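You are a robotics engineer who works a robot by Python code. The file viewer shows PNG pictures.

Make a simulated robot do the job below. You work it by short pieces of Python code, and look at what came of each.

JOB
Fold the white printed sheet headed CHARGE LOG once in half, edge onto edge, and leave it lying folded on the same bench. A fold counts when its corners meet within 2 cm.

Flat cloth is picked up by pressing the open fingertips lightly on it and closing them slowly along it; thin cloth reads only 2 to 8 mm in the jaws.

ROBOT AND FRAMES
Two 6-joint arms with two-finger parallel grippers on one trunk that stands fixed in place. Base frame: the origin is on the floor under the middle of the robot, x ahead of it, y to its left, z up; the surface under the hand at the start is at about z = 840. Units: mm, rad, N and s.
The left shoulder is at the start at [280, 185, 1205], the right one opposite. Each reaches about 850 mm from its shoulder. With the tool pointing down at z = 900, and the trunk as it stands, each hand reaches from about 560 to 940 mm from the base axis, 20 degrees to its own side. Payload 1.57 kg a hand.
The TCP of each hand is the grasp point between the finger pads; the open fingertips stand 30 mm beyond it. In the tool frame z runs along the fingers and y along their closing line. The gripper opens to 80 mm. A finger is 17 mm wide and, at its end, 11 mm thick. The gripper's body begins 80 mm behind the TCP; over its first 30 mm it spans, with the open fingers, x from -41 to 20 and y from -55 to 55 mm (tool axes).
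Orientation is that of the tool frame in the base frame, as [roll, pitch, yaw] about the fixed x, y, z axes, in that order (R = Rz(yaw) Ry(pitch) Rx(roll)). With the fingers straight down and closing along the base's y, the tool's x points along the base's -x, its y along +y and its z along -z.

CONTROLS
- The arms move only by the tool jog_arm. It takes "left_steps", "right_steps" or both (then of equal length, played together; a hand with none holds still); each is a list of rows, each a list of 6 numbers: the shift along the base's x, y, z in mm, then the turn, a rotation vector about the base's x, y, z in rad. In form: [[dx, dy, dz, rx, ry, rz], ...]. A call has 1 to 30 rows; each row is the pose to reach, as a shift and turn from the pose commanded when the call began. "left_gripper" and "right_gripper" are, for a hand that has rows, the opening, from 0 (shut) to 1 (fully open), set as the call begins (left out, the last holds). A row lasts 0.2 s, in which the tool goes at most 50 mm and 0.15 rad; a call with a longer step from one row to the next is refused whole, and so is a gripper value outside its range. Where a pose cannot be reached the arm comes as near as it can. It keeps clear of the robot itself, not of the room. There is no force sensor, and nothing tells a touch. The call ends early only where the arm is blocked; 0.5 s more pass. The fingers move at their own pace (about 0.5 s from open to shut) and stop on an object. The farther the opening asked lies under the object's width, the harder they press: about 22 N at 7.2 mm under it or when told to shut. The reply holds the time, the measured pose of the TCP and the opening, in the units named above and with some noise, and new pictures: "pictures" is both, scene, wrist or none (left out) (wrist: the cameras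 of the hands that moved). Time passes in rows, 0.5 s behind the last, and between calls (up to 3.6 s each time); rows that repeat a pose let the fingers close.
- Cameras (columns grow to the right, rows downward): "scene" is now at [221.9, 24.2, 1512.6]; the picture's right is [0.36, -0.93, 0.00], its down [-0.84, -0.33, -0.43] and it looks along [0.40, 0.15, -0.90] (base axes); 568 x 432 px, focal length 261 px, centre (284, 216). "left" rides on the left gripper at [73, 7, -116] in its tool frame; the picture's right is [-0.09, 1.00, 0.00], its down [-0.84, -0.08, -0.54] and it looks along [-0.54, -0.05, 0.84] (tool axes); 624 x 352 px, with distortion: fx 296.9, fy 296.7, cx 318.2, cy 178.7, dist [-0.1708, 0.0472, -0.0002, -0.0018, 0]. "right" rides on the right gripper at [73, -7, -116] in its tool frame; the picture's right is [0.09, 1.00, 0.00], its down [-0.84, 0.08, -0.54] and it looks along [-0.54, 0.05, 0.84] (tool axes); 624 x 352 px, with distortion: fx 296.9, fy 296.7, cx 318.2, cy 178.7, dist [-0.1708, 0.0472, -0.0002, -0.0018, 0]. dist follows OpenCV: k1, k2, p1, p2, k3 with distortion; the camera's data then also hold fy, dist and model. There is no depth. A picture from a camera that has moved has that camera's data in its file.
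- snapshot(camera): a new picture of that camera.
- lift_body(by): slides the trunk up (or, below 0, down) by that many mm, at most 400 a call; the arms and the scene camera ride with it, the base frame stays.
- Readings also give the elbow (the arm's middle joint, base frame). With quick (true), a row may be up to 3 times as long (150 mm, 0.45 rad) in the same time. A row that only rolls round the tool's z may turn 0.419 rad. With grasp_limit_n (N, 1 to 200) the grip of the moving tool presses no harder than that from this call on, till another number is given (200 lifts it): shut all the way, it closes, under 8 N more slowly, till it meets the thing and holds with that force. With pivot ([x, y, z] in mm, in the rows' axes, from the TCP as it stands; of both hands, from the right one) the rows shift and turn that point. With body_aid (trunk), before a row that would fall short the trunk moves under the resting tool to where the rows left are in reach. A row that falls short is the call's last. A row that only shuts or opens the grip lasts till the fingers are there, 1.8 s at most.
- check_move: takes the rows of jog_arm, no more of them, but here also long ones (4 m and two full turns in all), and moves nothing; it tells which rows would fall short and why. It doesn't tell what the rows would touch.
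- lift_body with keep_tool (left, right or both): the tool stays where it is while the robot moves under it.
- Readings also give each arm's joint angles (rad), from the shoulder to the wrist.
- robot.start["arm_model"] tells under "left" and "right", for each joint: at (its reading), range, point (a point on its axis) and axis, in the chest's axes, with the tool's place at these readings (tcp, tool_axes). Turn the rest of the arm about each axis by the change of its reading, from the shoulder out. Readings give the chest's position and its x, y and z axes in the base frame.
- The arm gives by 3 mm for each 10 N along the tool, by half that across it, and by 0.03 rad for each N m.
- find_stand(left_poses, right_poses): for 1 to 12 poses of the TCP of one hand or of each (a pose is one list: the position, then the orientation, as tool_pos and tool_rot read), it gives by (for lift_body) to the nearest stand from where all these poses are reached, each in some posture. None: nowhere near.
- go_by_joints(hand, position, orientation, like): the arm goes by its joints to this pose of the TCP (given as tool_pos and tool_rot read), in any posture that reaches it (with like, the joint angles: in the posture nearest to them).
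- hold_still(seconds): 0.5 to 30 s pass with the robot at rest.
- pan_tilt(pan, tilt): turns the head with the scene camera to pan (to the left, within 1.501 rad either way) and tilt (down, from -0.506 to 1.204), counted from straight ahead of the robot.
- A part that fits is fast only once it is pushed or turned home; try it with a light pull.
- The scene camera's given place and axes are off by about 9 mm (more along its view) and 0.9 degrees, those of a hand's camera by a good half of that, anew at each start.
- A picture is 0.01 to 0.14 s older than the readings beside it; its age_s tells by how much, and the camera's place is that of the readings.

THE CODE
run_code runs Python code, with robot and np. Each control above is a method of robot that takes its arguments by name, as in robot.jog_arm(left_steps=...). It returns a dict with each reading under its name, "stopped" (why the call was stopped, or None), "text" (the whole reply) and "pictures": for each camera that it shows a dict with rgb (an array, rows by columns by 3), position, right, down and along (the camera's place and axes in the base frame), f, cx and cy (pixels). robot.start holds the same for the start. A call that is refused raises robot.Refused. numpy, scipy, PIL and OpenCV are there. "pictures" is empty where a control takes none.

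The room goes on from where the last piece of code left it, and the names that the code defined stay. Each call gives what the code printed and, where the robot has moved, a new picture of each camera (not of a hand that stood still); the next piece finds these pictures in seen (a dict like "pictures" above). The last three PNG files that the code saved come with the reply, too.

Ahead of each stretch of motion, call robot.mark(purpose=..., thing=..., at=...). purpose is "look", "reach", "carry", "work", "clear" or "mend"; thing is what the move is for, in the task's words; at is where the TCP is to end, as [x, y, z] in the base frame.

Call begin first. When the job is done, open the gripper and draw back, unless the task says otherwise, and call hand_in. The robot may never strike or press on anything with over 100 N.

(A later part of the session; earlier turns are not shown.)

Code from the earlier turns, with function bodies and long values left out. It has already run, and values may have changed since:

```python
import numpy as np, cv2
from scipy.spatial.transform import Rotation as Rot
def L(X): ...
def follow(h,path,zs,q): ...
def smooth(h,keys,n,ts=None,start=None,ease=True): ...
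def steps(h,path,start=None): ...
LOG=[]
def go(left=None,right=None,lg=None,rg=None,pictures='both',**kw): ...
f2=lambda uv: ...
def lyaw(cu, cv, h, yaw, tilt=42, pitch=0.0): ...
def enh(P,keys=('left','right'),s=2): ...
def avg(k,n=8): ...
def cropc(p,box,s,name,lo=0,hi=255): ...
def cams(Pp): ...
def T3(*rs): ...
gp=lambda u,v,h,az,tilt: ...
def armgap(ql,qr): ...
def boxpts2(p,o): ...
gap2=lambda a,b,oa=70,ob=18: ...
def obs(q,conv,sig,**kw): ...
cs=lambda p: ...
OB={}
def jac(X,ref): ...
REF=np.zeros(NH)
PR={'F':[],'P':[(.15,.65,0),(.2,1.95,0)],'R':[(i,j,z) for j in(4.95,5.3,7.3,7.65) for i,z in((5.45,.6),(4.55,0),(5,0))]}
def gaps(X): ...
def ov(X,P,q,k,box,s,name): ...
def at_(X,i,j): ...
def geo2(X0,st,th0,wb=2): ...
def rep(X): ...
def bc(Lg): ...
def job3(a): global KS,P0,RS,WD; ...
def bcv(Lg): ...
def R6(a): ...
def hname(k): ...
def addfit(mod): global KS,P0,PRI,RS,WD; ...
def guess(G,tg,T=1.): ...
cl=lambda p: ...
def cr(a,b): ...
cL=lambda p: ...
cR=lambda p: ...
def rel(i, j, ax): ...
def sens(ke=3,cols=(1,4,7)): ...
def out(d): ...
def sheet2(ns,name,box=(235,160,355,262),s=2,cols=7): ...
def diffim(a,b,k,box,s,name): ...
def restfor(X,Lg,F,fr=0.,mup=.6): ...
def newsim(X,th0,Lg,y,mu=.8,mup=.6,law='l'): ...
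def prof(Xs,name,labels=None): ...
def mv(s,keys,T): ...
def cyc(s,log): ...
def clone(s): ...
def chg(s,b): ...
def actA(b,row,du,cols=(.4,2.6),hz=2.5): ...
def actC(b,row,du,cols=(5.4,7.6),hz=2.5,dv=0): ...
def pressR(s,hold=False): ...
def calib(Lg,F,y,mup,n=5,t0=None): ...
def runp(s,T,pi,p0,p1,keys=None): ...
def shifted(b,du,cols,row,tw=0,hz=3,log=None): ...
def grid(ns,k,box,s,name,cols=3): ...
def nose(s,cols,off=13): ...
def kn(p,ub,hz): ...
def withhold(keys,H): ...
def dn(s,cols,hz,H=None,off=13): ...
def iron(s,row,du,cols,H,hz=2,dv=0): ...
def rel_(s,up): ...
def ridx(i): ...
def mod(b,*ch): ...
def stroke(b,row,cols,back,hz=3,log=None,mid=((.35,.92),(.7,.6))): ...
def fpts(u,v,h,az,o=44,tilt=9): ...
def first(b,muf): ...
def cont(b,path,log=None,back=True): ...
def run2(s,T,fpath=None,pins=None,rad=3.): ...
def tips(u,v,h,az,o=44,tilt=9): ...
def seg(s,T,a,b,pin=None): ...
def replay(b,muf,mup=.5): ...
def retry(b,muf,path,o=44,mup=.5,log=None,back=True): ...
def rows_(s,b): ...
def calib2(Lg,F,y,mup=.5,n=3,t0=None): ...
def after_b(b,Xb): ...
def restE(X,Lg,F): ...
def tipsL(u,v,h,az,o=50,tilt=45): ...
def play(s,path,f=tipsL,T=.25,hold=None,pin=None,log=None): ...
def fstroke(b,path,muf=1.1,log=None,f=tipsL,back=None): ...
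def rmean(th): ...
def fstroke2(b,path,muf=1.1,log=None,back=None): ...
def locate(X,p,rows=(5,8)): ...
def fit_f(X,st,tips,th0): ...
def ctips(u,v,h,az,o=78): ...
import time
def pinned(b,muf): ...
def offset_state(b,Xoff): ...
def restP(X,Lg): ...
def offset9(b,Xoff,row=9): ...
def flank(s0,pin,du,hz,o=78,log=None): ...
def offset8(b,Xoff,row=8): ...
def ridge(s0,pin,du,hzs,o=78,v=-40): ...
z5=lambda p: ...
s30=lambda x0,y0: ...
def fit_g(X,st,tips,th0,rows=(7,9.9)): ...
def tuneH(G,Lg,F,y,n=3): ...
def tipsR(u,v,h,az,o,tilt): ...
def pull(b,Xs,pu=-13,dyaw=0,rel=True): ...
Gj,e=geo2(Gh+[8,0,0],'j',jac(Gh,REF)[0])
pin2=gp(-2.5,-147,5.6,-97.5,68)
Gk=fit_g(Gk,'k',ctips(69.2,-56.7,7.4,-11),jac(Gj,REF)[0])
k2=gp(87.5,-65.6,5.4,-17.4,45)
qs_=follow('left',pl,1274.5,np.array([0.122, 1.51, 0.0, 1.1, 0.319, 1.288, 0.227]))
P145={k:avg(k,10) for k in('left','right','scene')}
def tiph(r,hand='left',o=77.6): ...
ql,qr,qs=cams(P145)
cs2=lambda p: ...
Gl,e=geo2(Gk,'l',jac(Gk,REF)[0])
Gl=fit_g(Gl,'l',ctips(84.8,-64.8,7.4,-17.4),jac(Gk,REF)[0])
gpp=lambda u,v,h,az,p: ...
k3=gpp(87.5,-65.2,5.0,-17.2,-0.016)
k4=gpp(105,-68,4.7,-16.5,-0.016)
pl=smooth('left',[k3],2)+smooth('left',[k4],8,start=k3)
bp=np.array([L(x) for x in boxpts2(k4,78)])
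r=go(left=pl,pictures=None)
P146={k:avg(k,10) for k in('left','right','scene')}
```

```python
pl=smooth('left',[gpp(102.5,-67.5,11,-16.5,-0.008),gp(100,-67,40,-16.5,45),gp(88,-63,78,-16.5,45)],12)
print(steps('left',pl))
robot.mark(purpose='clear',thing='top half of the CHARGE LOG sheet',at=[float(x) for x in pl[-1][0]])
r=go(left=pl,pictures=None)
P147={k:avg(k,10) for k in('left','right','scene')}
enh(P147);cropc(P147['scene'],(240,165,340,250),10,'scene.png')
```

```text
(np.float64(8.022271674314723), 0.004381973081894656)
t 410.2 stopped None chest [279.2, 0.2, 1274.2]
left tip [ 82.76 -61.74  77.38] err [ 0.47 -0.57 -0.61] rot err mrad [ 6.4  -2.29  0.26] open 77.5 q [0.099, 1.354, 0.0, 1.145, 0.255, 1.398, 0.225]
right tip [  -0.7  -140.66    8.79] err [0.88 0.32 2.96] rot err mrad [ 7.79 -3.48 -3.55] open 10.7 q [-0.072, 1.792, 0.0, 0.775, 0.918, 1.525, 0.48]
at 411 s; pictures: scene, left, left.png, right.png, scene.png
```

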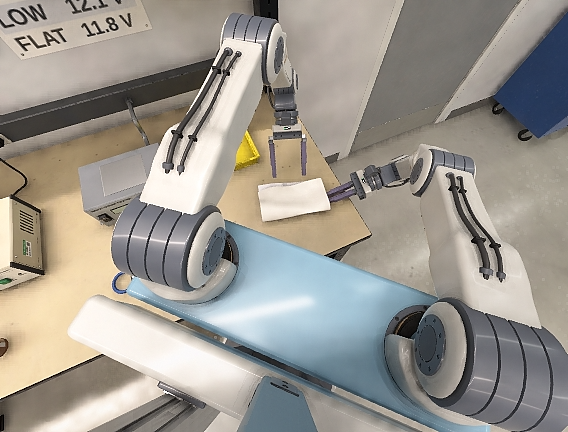

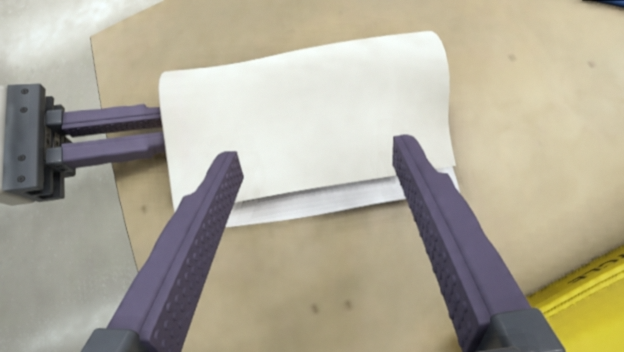

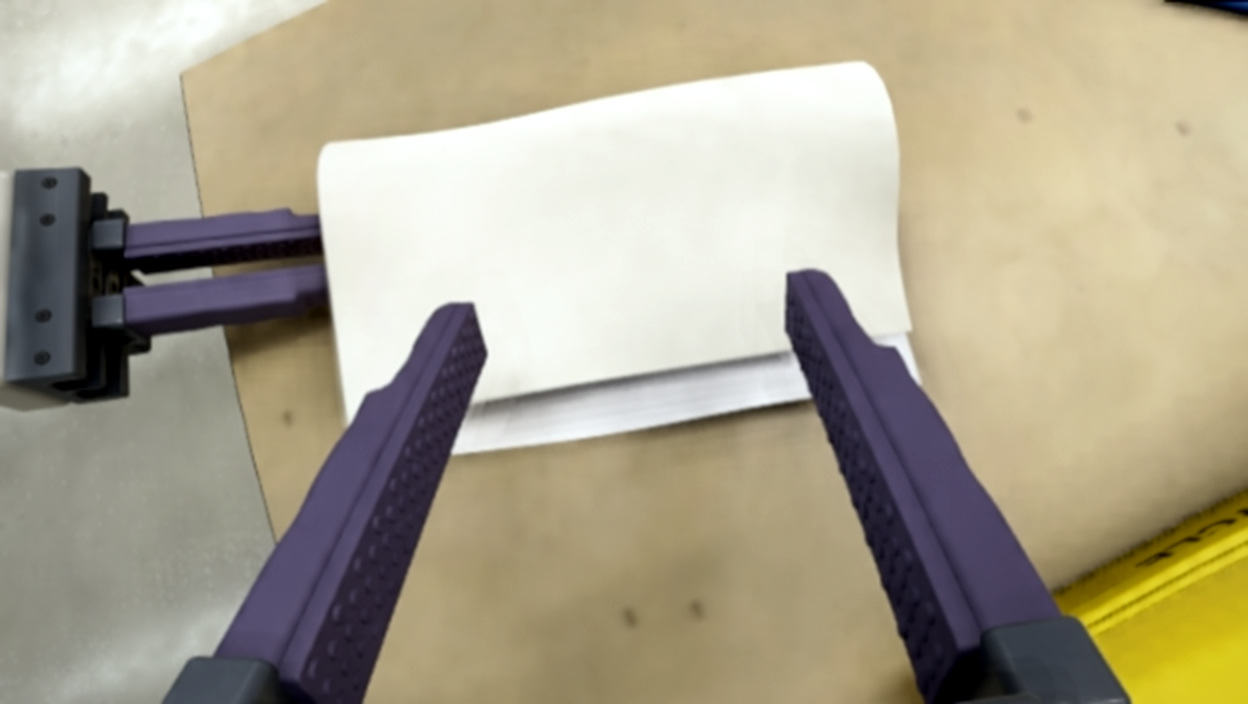

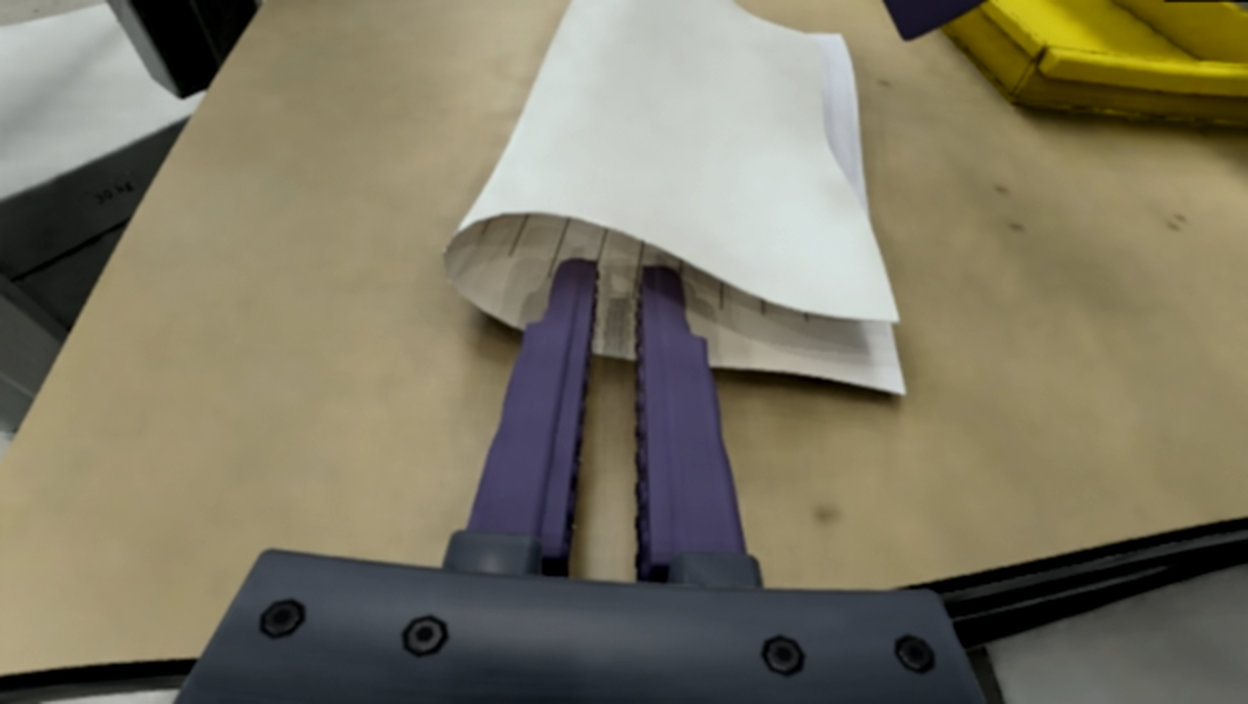

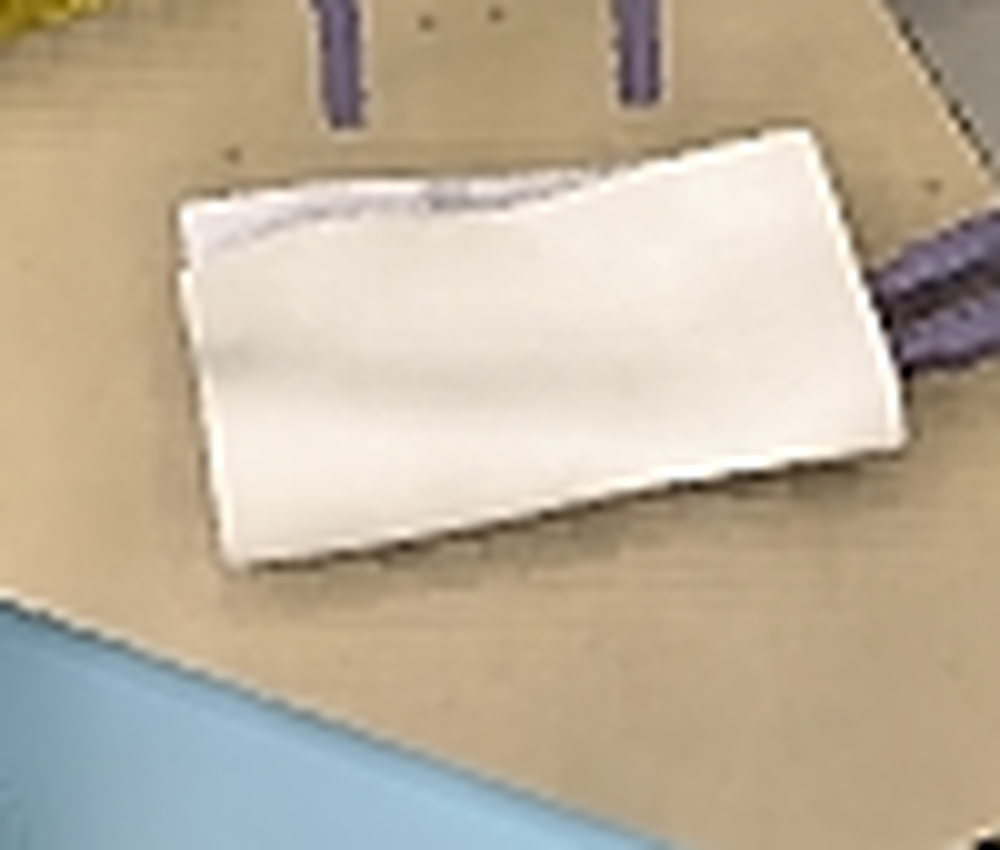

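```python
ql,qr,qs=cams(P147)
print('A',T3((qr,f2((840,35))),(qs,cs2((180,207)))))
print('D',T3((ql,f2((911,330))),(qs,cs2((180,272))),(qr,f2((805,34)))))
print('C',T3((qs,cs2((808,128))),(qr,f2((899,322)))))
OB['m']=obs(qr,f2,1,A=(840,35),D=(805,34),C=(899,322),B=(906,394),tr=[(850,319),(800,311),(750,294),(700,270),(650,244),(600,225),(550,213),(510,214),(470,226)],br=[(447,272),(475,305),(515,327),(615,357),(730,368),(800,374),(850,383)],tf=[(888,280),(872,230),(850,185),(828,140),(823,95),(822,55)],bf=[(899,355),(865,190),(859,120),(853,70)],tl=[(770,22),(740,5)],si=[(480,195),(505,150),(535,80),(565,12)])\
 +obs(ql,f2,1,D=(911,330),tl=[(880,78),(893,115),(899,170),(897,230),(903,280)],bl=[(913,360)],tr=[(320,160),(319,200),(326,270),(335,340),(345,415)],tf=[(480,403),(560,388),(650,371),(730,359),(785,351),(880,337)],bf=[(460,454),(550,445),(650,427),(730,413),(805,400)],si=[(370,139),(450,129),(550,108),(650,88),(750,74),(830,64)])\
 +obs(qs,cs2,2,A=(180,207),D=(180,272),C=(808,128),tl=[(195,350),(210,450),(225,540)],tr=[(840,210),(880,320),(900,400)],tf=[(250,240),(350,215),(480,218),(600,185),(700,150)],bf=[(250,195),(350,180),(480,177),(580,168)])
PR['m']=[]
Gm,e=geo2(Gl,'m',jac(Gj,REF)[0]);print(e);rep(Gm)
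ov(Gm,P147,ql,'left',(140,10,490,250),4,'a.png');ov(Gm,P147,qr,'right',(210,0,470,210),5,'b.png');prof([Gj,Gl,Gm],'m.png')
```

```text
A (array([125.3,  30.5,  10.5]), [0.9, 0.9])
D (array([106.5,  37.5,   5.9]), [1.3, 0.8, 1.9])
C (array([  67.8, -168.1,   25.6]), [1.4, 1.4])
0.6980777985270176
D-A [-18.   6.  -4.] 20  C-B [-11.   8.  23.] 27 hmax 47
r2    0    3   -6   -4   -1    0    1    9 |d  -8  -6   8   0  -3   0   0  -6 |c  -3 -10   0   1  -2   4   6
r3    1   -5  -12   -9   -5   -3    0    6 |d -14  -2   3   3   3   5   3   2 |c   3  -3  -2  -3  -4   0   0
r4    7   13   14   16   18   18   22   27 |d   6   5   6   6   6   8   9   9 |c  -3  -4  -4  -5  -5  -4  -5
r5  117  116  115  114  115  123  105   90 |d   4   4   5   7  20 -18 -13 -12 |c  -3  -3  -3  -4 -14  11   9
r6   55   45   37   27    8    6   27   46 |d -11  -6  -6  -9 -21  17  16  17 |c   8   5   7  16 -12 -10 -11
r7   32   53   57   64   80   68   56   39 |d  24  -1   3   2   0  -2  -8 -17 |c -15   1  -2   0   2   3   8
r8   -5  -36  -40  -26  -19  -22  -28  -10 |d -47  -2  22  10  -6 -17   9  10 |c  20   4 -16  -6   5  10 -11
r9    3    3   -8  -24   -6    0   -6  -22 |d  -3   7 -14  19  -7   0 -14  -2 |c  20  15   0 -25  -2  16   6
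[[125, 31, 10], [99, 37, 2], [72, 44, 6], [45, 51, 10], [18, 58, 11], [-9, 65, 11], [5, 62, 35], [33, 57, 36], [57, 50, 25], [80, 44, 9], [107, 37, 6]]
[[114, -21, 14], [86, -14, 14], [59, -8, 14], [32, -1, 13], [6, 6, 9], [-21, 12, 13], [-5, 9, 35], [22, 4, 41], [43, -1, 24], [70, -7, 23], [97, -13, 19]]
[[101, -72, 1], [74, -66, 4], [47, -60, 7], [20, -53, 9], [-7, -47, 7], [-33, -41, 14], [-14, -44, 34], [12, -48, 45], [32, -53, 26], [57, -58, 15], [84, -64, 9]]
[[90, -124, 0], [62, -118, 1], [35, -112, 2], [8, -105, 2], [-19, -99, 3], [-44, -94, 15], [-24, -96, 34], [1, -101, 47], [22, -106, 28], [49, -111, 25], [76, -116, 21]]
[[77, -177, 3], [50, -170, 5], [23, -164, 1], [-5, -158, 0], [-32, -152, 2], [-53, -147, 19], [-39, -146, 43], [-12, -153, 45], [13, -159, 34], [39, -164, 24], [66, -169, 26]]
at 411 s; pictures: a.png, b.png, m.png
```

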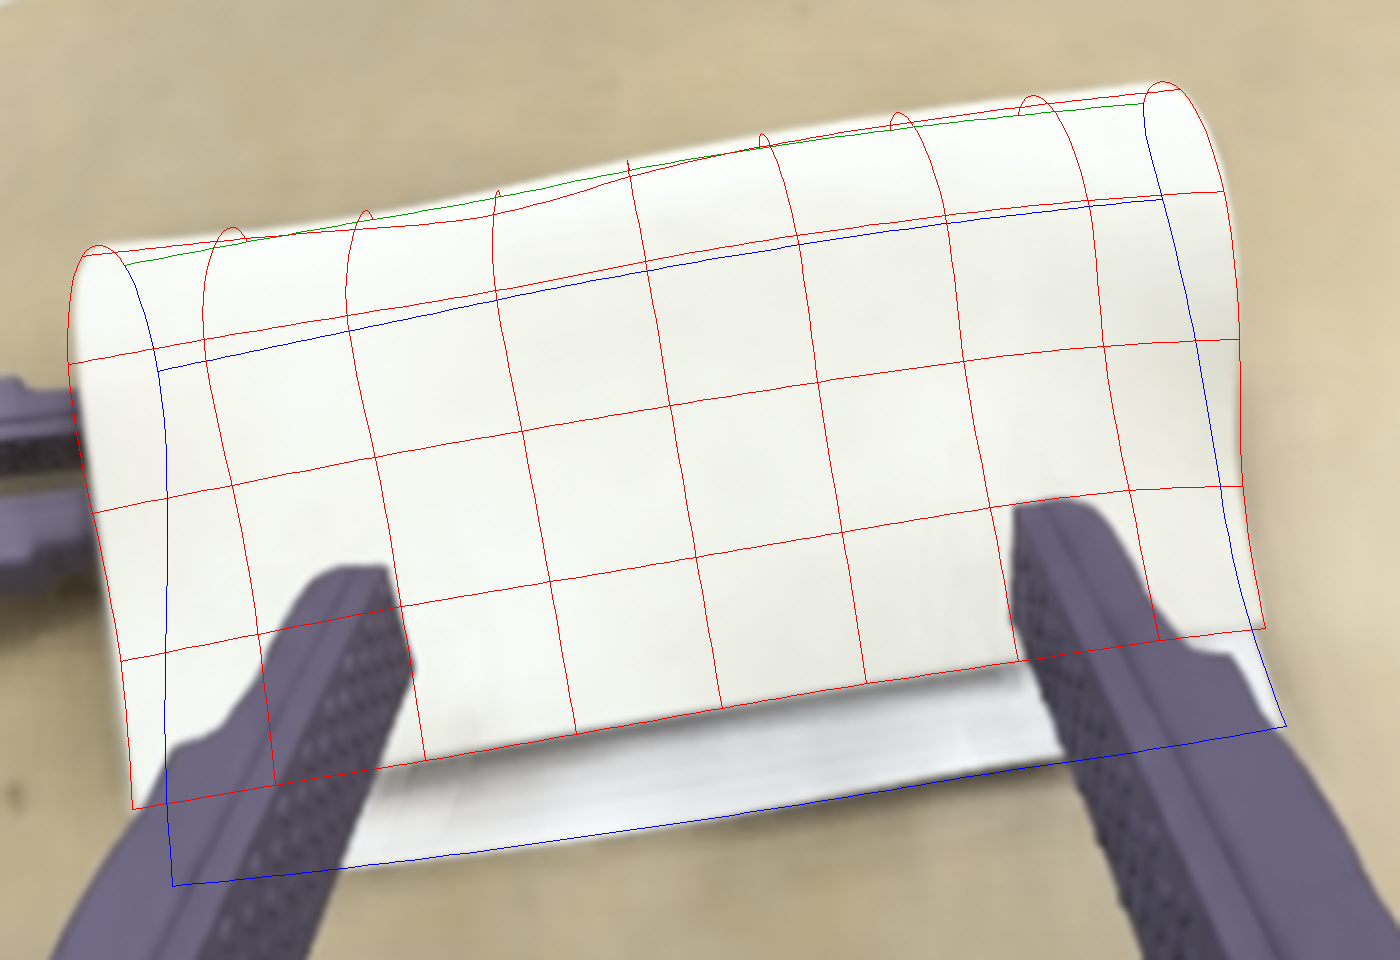

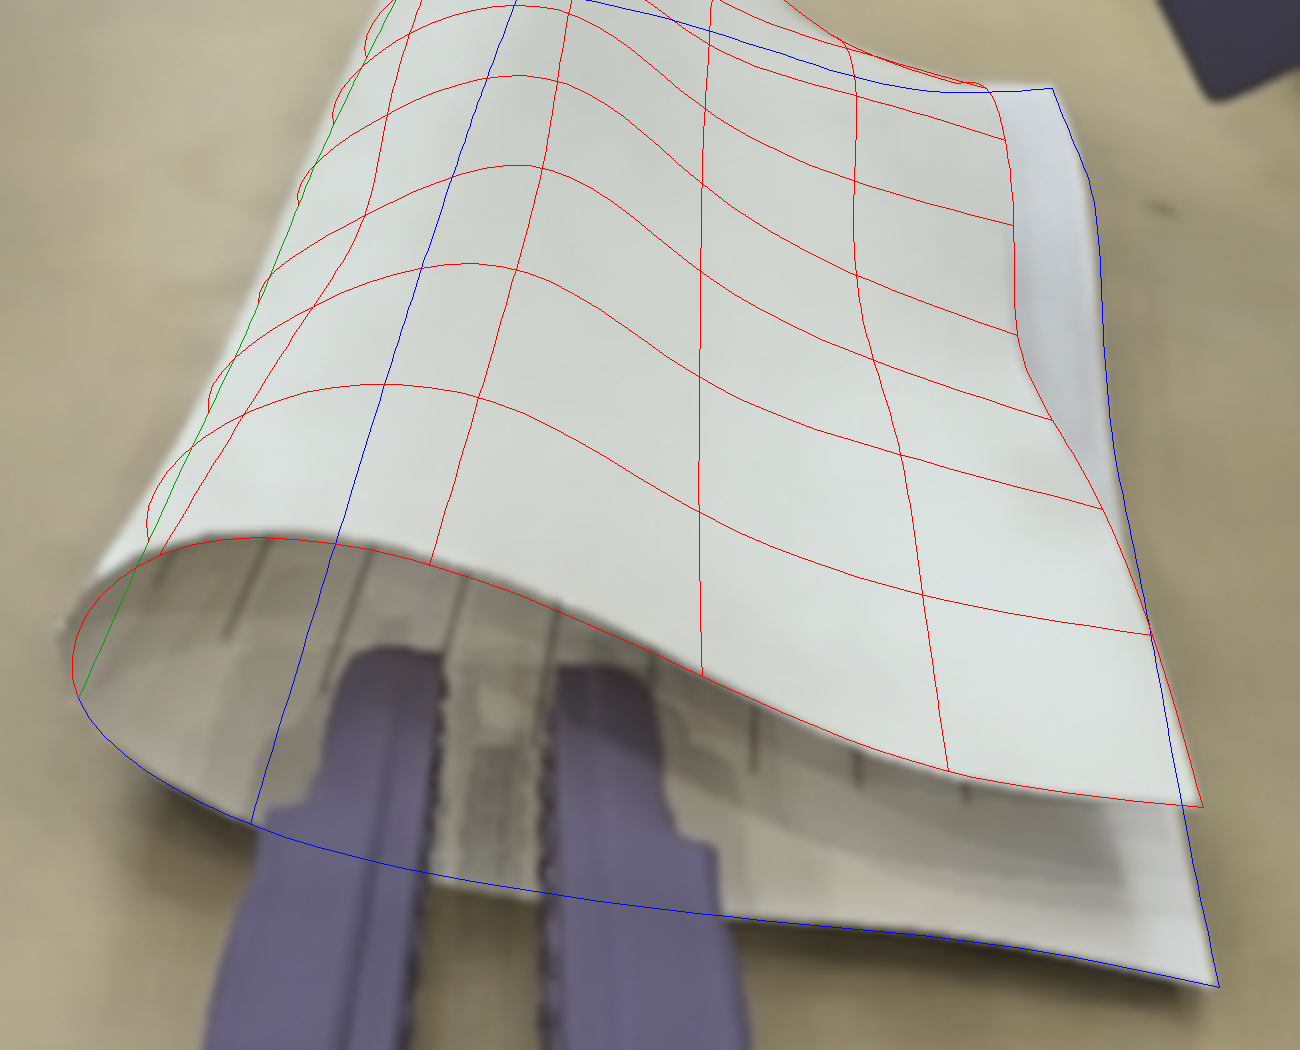

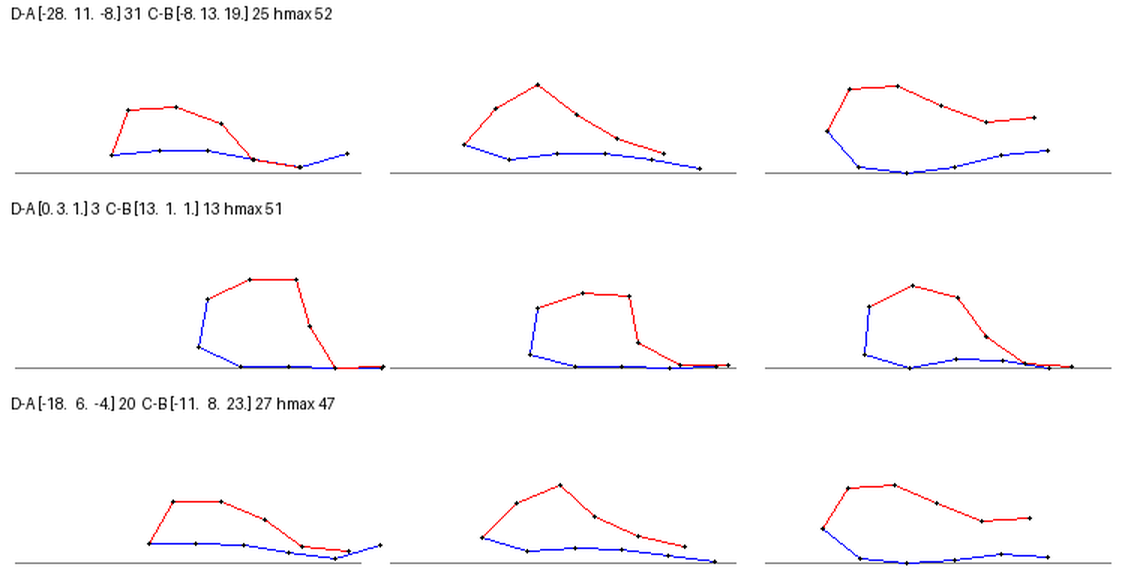

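```python
HP2=tipsR(-1.5,-147,9.5,-97.5,11,68)
def tuneP(G,Lg,y,n=4):
    t0=restE(G,Lg,.05);tg=jac(G,REF)[0];pi=np.array([9*3+8,9*2+8,9*3+7]);p1=G[pi].copy();p1[:,2]=0
    for it in range(n):
        s=newsim(G,t0,Lg,y,mup=.7);s.muf=1.;run2(s,.5,None,lambda x:(pi,p1));d=tg-jac(s.X,REF)[0]
        if it<n-1: t0=s.th0+.7*d
    f=clone(s);run2(f,.7)
    print(Lg,y,gaps(s.X),'| free',gaps(f.X),np.round(s.X[[0,8,45,49,53]]).tolist(),[int(np.degrees(s.th0[ridx(i)]).mean()) for i in range(2,10)]);return s,(pi,p1)
def spath(keys,col=3.,tilt=35,o=78,G=None,az0=-13.3):
    G=Gm if G is None else G
    O=at_(G,4,col);a=np.radians(az0);d=np.array([np.cos(a),np.sin(a)]);n=np.array([-d[1],d[0]]);t=np.radians(tilt)
    off=6-8.5*np.cos(t)
    return [(*(O[:2]+d*(x+off)+n*y),z+8.5*np.sin(t)+1.3,az0+dz,o,tilt) for x,y,z,dz in keys]
K1=[(-36,0,21,0),(-21,0,19,0),(-12,0,23,0),(1,-1,26,-1),(13,-2,24,-3),(23,-3,18,-5)]
def rstroke(b,pin,path,muf):
    s=clone(b);s.muf=muf;lg=[];play(s,path,pin=pin,log=lg,hold=HP2,T=.2);s.Xe=s.X.copy();s.te=s.prev.copy();s.lg=lg
    u,v,h,az,o,tl=path[-1];play(s,[path[-1],(u-14,v+3,h+16,az,o,tl),(u-30,v+7,h+35,az,o,tl),(u-34,v+8,85,az,o,tl)],pin=pin,T=.15,hold=HP2);s.Xp=s.X.copy();run2(s,.6);return s
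t0=time.time();MM={};RS={}
for k in[(90,45),(90,62)]:
    MM[k]=tuneP(Gm,*k)
    for muf in(.7,1.):
        RS[k,muf]=s=rstroke(*MM[k],spath(K1),muf)
        print('  ',muf,'held',gaps(s.Xe),np.degrees(s.te[ridx(4)]).round(),'\n       free',gaps(s.X),rows_(s,MM[k][0]))
print(time.time()-t0)
s=RS[(90,62),.7];prof(s.lg+[s.X],'m.png')
```

```text
90 45 D-A [-18.   6.  -9.] 21  C-B [-12.   9.  23.] 28 hmax 45 | free D-A [-18.   6. -10.] 21  C-B [-12.   8.  16.] 21 hmax 45 [[125.0, 32.0, 9.0], [77.0, -177.0, 5.0], [-9.0, 65.0, 0.0], [-34.0, -40.0, 7.0], [-54.0, -146.0, 17.0]] [0, -2, 10, 98, 22, 50, -25, -8]
   0.7 held D-A [-7.  7. -9.] 13  C-B [ 4.  9. 11.] 15 hmax 37 [12. 18. 20. 24. 28. 32. 38. 43.] 
       free D-A [-18.   6. -10.] 21  C-B [-12.   8.  16.] 21 hmax 45 
   1.0 held D-A [-2.  6. -9.] 10  C-B [ 8.  7. 12.] 16 hmax 40 [19. 26. 29. 33. 39. 44. 48. 50.] 
       free D-A [-18.   6. -10.] 21  C-B [-11.   8.  16.] 21 hmax 45 
90 62 D-A [-18.   6.  -9.] 21  C-B [-12.   9.  23.] 28 hmax 45 | free D-A [-18.   6. -10.] 21  C-B [-12.   8.  16.] 21 hmax 45 [[125.0, 32.0, 9.0], [77.0, -177.0, 5.0], [-9.0, 65.0, 0.0], [-34.0, -40.0, 7.0], [-54.0, -146.0, 17.0]] [0, -2, 10, 98, 22, 50, -25, -8]
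   0.7 held D-A [-7.  7. -9.] 13  C-B [ 4.  9. 11.] 15 hmax 37 [12. 18. 20. 24. 28. 32. 38. 43.] 
       free D-A [-18.   6. -10.] 21  C-B [-12.   8.  16.] 21 hmax 45 
   1.0 held D-A [-2.  6. -9.] 10  C-B [ 8.  7. 12.] 16 hmax 40 [19. 26. 29. 33. 39. 44. 48. 50.] 
       free D-A [-18.   6. -10.] 21  C-B [-11.   8.  16.] 21 hmax 45 
63.065855979919434
at 411 s; pictures: m.png
```

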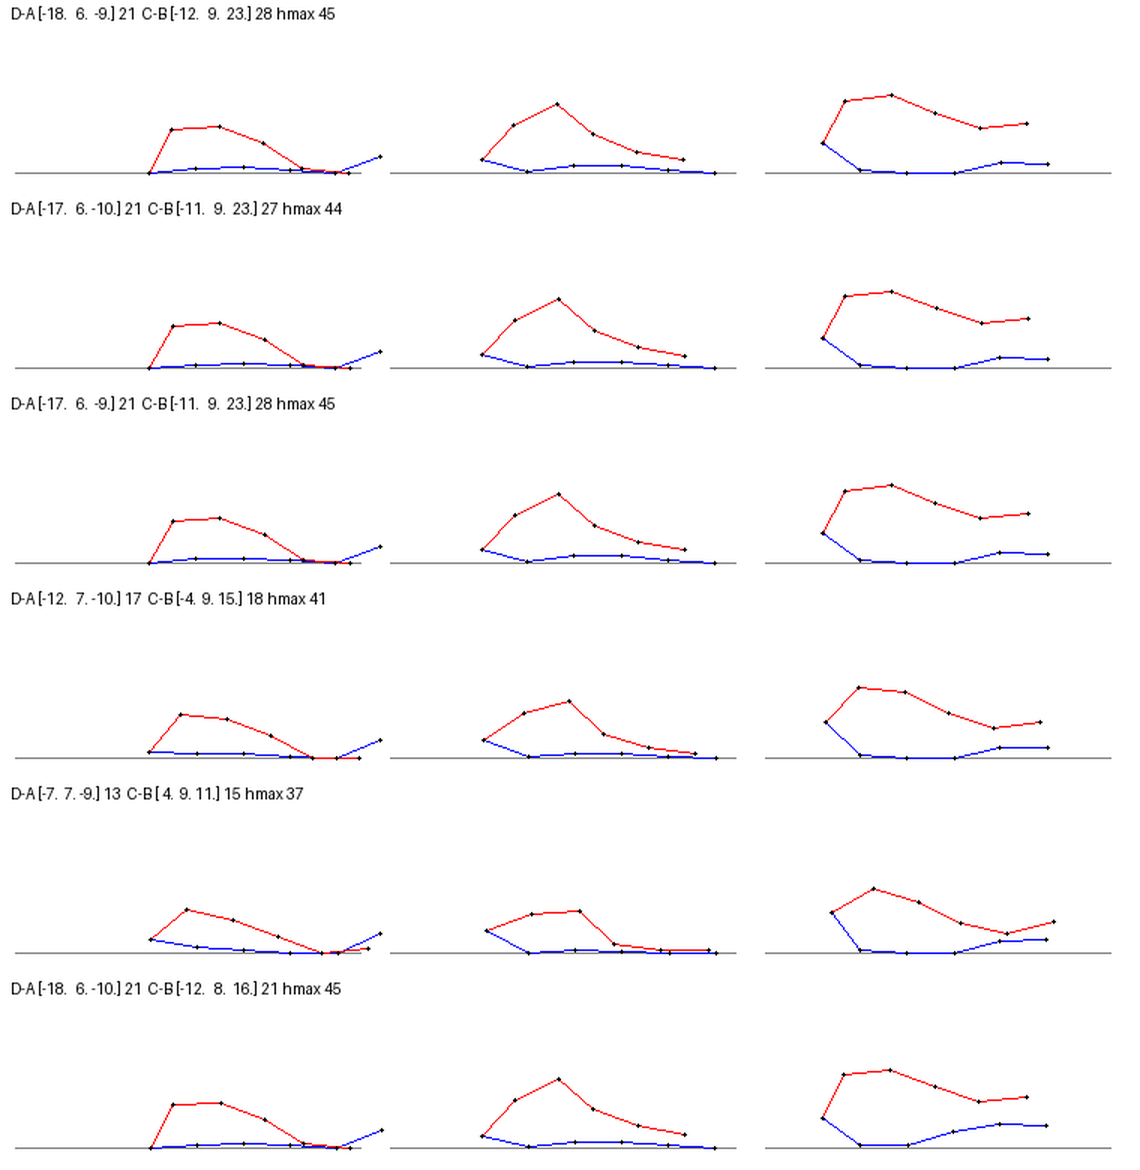

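```python
K2=[(-34,0,11,0),(-19,0,11,0),(-14,0,17,0),(-7,0,22,0),(3,-1,24.5,-1),(14,-2,22.5,-3),(24,-3,17,-5)]
K3=[(-36,0,6,0),(-22,0,6,0),(-18,0,14,0),(-10,0,21,0),(0,-1,25,-1),(11,-2,24.5,-3),(21,-3,19,-5)]
t0=time.time();k=(90,62)
for nm,K in(('K2',K2),('K3',K3)):
    for muf in(.7,1.):
        RS[nm,muf]=s=rstroke(*MM[k],spath(K),muf)
        print(nm,muf,'held',gaps(s.Xe),np.degrees(s.te[ridx(4)]).round(),'\n       free',gaps(s.X),rows_(s,MM[k][0]))
print(time.time()-t0)
s=RS['K3',1.];prof(s.lg+[s.X],'m.png')
```

```text
K2 0.7 held D-A [-6.  7. -8.] 12  C-B [ 5.  9. 12.] 16 hmax 37 [12. 18. 21. 25. 30. 34. 39. 43.] 
       free D-A [-18.   6. -10.] 21  C-B [-12.   8.  16.] 21 hmax 45 
K2 1.0 held D-A [-0.  6. -8.] 10  C-B [11.  7. 13.] 18 hmax 41 [20. 28. 32. 37. 43. 49. 52. 53.] 
       free D-A [-18.   6. -10.] 21  C-B [-12.   8.  16.] 21 hmax 45 
K3 0.7 held D-A [-7.  7. -9.] 13  C-B [ 3.  9. 13.] 16 hmax 39 [12. 18. 20. 24. 28. 32. 36. 40.] 
       free D-A [-18.   6. -10.] 21  C-B [-12.   8.  16.] 21 hmax 45 
K3 1.0 held D-A [-4.  5. -9.] 11  C-B [ 5.  7. 15.] 18 hmax 40 [17. 24. 26. 30. 35. 39. 42. 45.] 
       free D-A [-18.   6. -10.] 21  C-B [-12.   8.  16.] 21 hmax 45 
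38.359904050827026
at 411 s; pictures: m.png
```

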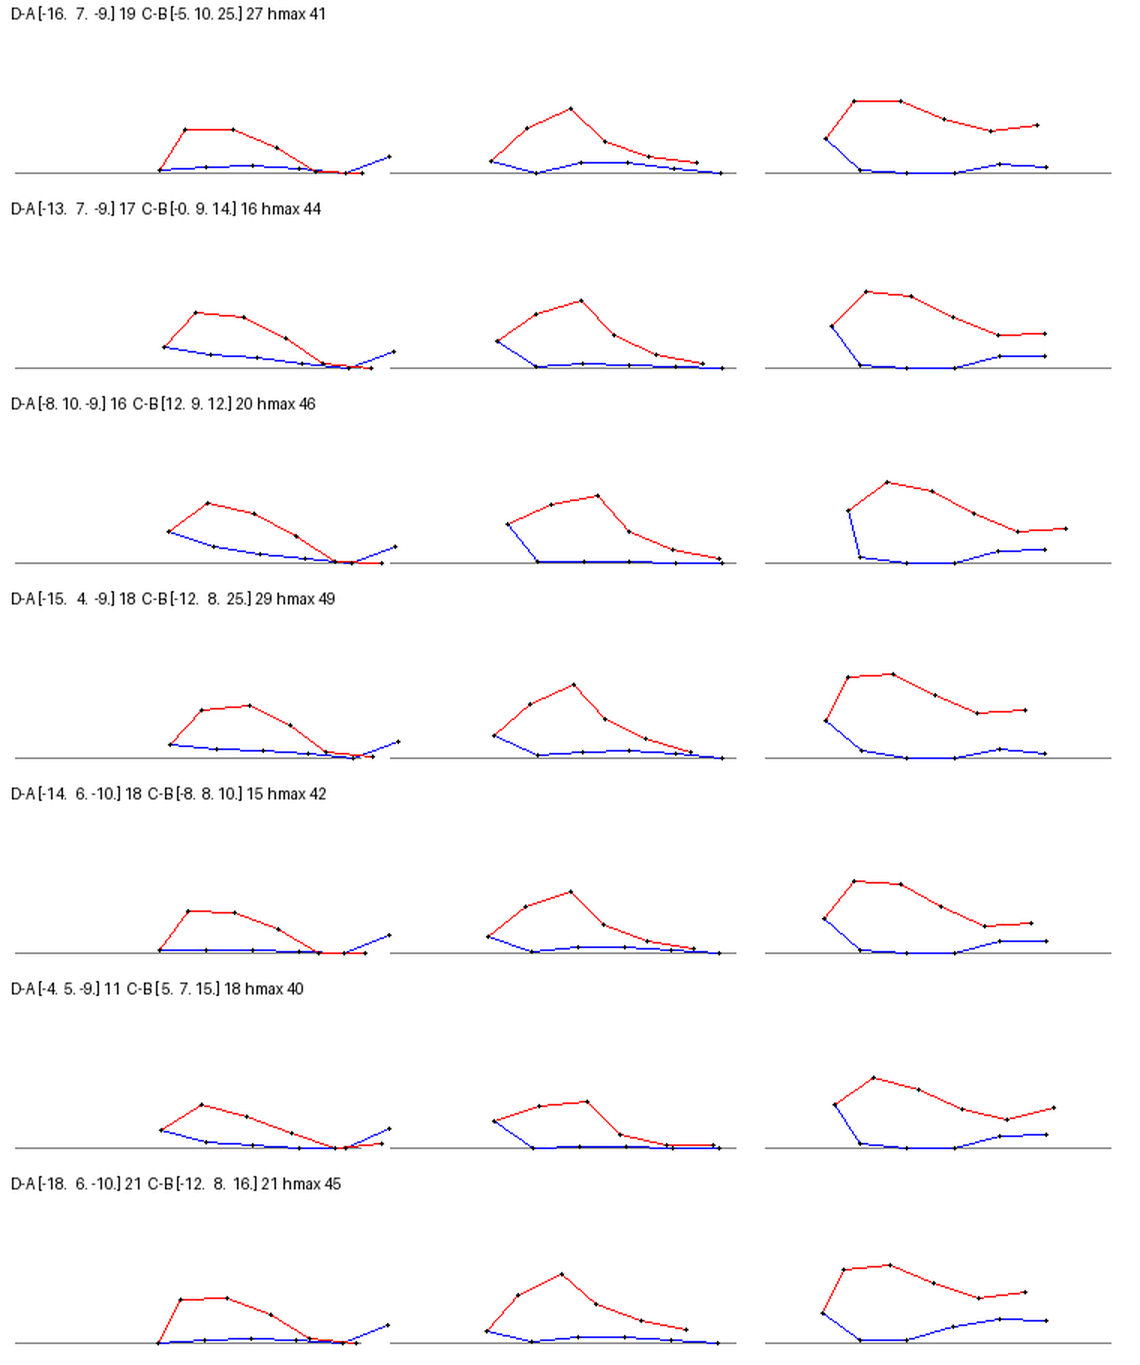

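```python
pr=smooth('right',[gp(-2.7,-150,11.5,-97.5,68),gp(-4,-168,19,-97.5,68),gp(-4,-196,42,-98,64)],10)
print(steps('right',pr))
robot.mark(purpose='clear',thing='CHARGE LOG sheet',at=[float(x) for x in pr[-1][0]])
r=go(right=pr,pictures=None)
P148={k:avg(k,12) for k in('left','right','scene')}
enh(P148);cropc(P148['scene'],(240,165,340,250),10,'scene.png')
```

```text
(np.float64(9.374696144602803), 0.015182671482940948)
t 413.2 stopped None chest [280.6, -0.9, 1273.7]
left tip [ 82.91 -61.87  77.28] err [ 0.61 -0.71 -0.71] rot err mrad [ 6.4  -2.29  0.26] open 77.5 q [0.101, 1.356, 0.0, 1.145, 0.255, 1.4, 0.225]
right tip [  -4.13 -190.45   42.7 ] err [-1.01 -0.41  0.65] rot err mrad [ 1.29 -5.29  0.87] open 11.1 q [-0.003, 1.667, 0.0, 0.843, 0.833, 1.524, 0.501]
at 413 s; pictures: scene, right, left.png, right.png, scene.png
```

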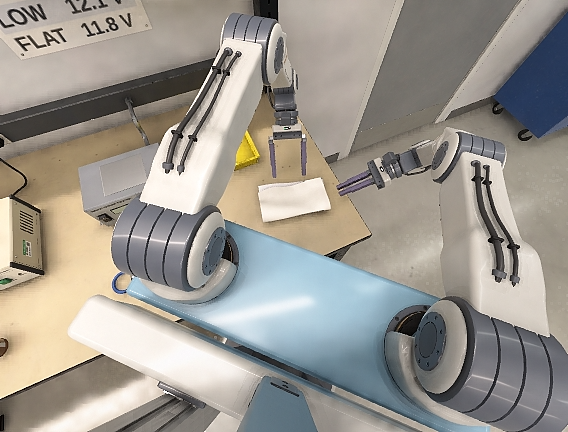

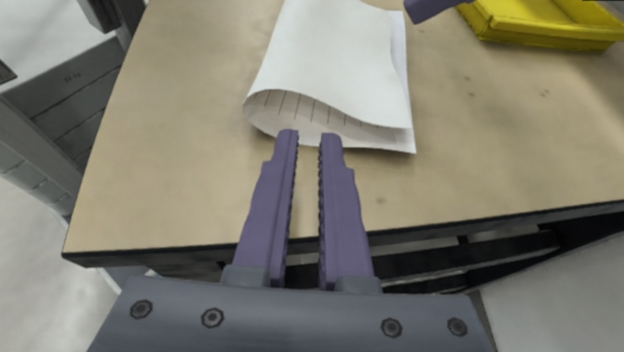

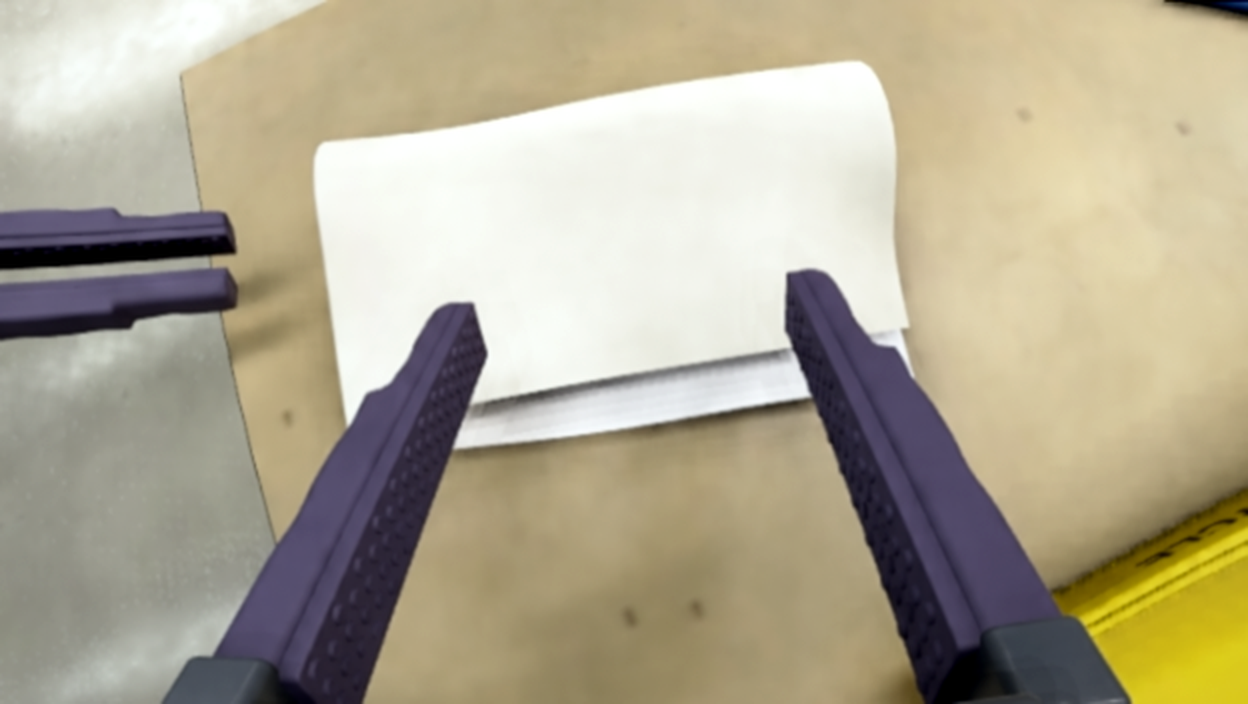

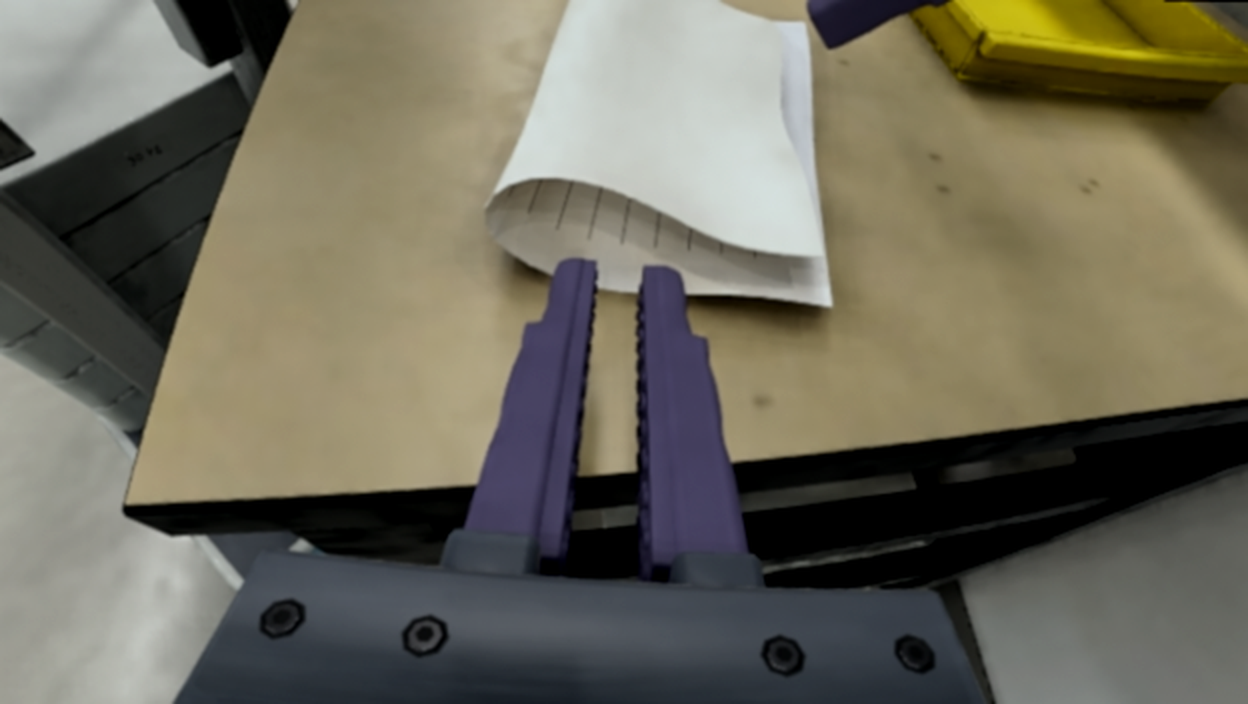

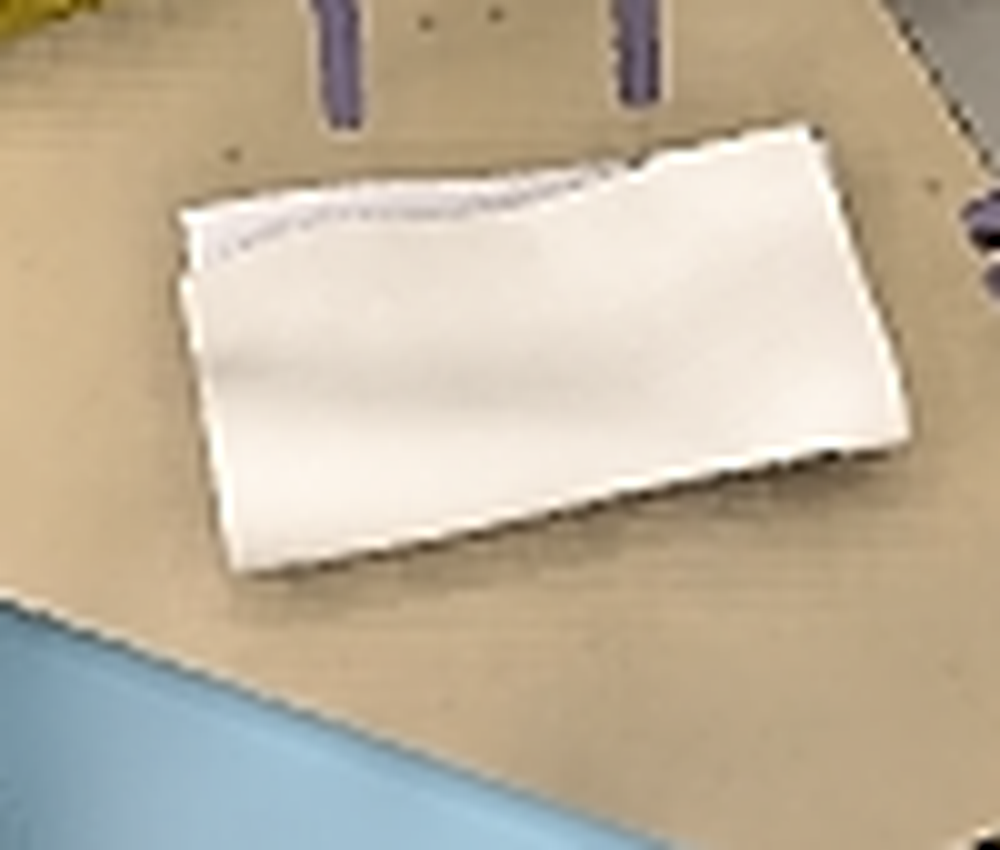

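```python
ql,qr,qs=cams(P148)
print('A',T3((qr,f2((806,22))),(qs,cs2((180,211)))))
print('D',T3((ql,f2((909,327))),(qs,cs2((180,278))),(qr,f2((774,21)))))
print('C',T3((qs,cs2((806,124))),(qr,f2((817,256)))))
print('B',T3((qs,cs2((822,142))),(qr,f2((832,306)))))
OB['n']=obs(qr,f2,1,A=(806,22),D=(774,21),C=(817,256),B=(832,306),tr=[(780,255),(740,246),(700,231),(660,210),(620,192),(580,181),(540,178),(505,188)],br=[(487,222),(505,250),(545,272),(615,291),(700,295),(750,297),(800,302)],tf=[(812,215),(803,175),(790,140),(781,105),(782,60)],bf=[(827,265),(820,200),(815,150),(812,90),(810,50)],tl=[(750,13),(725,2)],si=[(505,165),(530,110),(550,55),(565,10)])\
 +obs(ql,f2,1,D=(909,327),tl=[(876,75),(890,110),(896,170),(893,230),(900,280)],bl=[(908,355)],tr=[(315,165),(317,210),(326,280),(335,345),(345,415)],tf=[(480,403),(560,387),(650,371),(730,358),(785,349),(880,333)],bf=[(460,449),(550,440),(650,425),(730,411),(805,399)],si=[(370,138),(450,127),(550,107),(650,86),(750,73),(830,63)])\
 +obs(qs,cs2,2,A=(180,211),D=(180,278),C=(806,124),tl=[(195,350),(211,450),(228,545)],tr=[(845,215),(880,320),(903,400)],tf=[(250,245),(350,220),(480,213),(600,182),(700,150)],bf=[(250,198),(350,182),(480,177),(580,166)])
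PR['n']=[]
Gn,e=geo2(Gm,'n',jac(Gm,REF)[0]);print(e);rep(Gn)
Ps=avg('scene',30);cropc(Ps,(310,170,335,195),32,'a.png',100,255);cropc(P148['right'],(350,0,430,40),12,'b.png',100,230);prof([Gm,Gn],'m.png')
```

```text
A (array([126.1,  30.6,   7.7]), [0.5, 0.5])
D (array([105.9,  38. ,   3.2]), [2.2, 0.7, 2.8])
C (array([  68. , -167.4,   27.5]), [1.7, 1.7])
B (array([  73.5, -177.5,    9.9]), [2.1, 2.1])
0.7026858408594181
D-A [-19.   7.  -4.] 21  C-B [-8.  9. 17.] 21 hmax 47
r2   -1    3   -5    0    1    2    6   15 |d  -7  -5  10  -4  -3   1   1  -5 |c  -4 -12   2   1  -2   5   5
r3    2   -5  -14   -9   -5   -2    2    6 |d -15  -3   3   3   5   7   1  -1 |c   3  -2  -3  -4  -5   1   1
r4   10   17   19   21   23   22   27   35 |d   6   6   6   6   6   8  10  12 |c  -4  -4  -5  -5  -5  -5  -7
r5  114  114  113  112  113  121  101   83 |d   5   5   5   8  20 -20 -14 -13 |c  -3  -3  -3  -5 -14  14  11
r6   56   45   38   28    7    6   29   48 |d -10  -6  -6 -10 -22  18  15  14 |c   7   4   7  17 -13 -10  -9
r7   34   55   61   69   85   70   57   41 |d  25   1   2   0  -2  -4  -9 -23 |c -15  -1  -2   1   3   5   8
r8  -11  -46  -50  -37  -28  -28  -32   -7 |d -50  -3  19  11  -4 -15  12  15 |c  24   2 -15  -8   3   9 -17
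r9    4    3   -6  -21   -6    0   -8  -29 |d  -5   5  -9  17  -7   1 -15   0 |c  25  12   0 -23  -3  17   4
[[125, 30, 8], [98, 36, 3], [72, 43, 5], [45, 51, 8], [18, 58, 10], [-10, 64, 11], [5, 61, 35], [32, 57, 35], [56, 50, 22], [79, 44, 6], [106, 37, 4]]
[[113, -22, 15], [86, -15, 14], [59, -8, 13], [32, -1, 12], [5, 5, 8], [-22, 11, 13], [-4, 8, 35], [23, 4, 40], [41, -1, 20], [69, -6, 21], [96, -12, 18]]
[[101, -73, 4], [74, -66, 5], [47, -60, 7], [19, -54, 8], [-8, -47, 6], [-33, -41, 15], [-13, -45, 34], [13, -49, 44], [31, -53, 23], [57, -59, 14], [84, -64, 9]]
[[89, -125, 4], [62, -119, 2], [34, -112, 1], [7, -106, 1], [-20, -99, 3], [-43, -94, 17], [-23, -96, 35], [2, -101, 47], [22, -106, 27], [49, -111, 24], [77, -116, 22]]
[[75, -177, 10], [48, -171, 8], [22, -165, 1], [-5, -158, 0], [-32, -152, 1], [-52, -147, 21], [-38, -147, 45], [-11, -153, 47], [15, -159, 37], [40, -164, 25], [67, -168, 27]]
at 413 s; pictures: a.png, b.png, m.png
```

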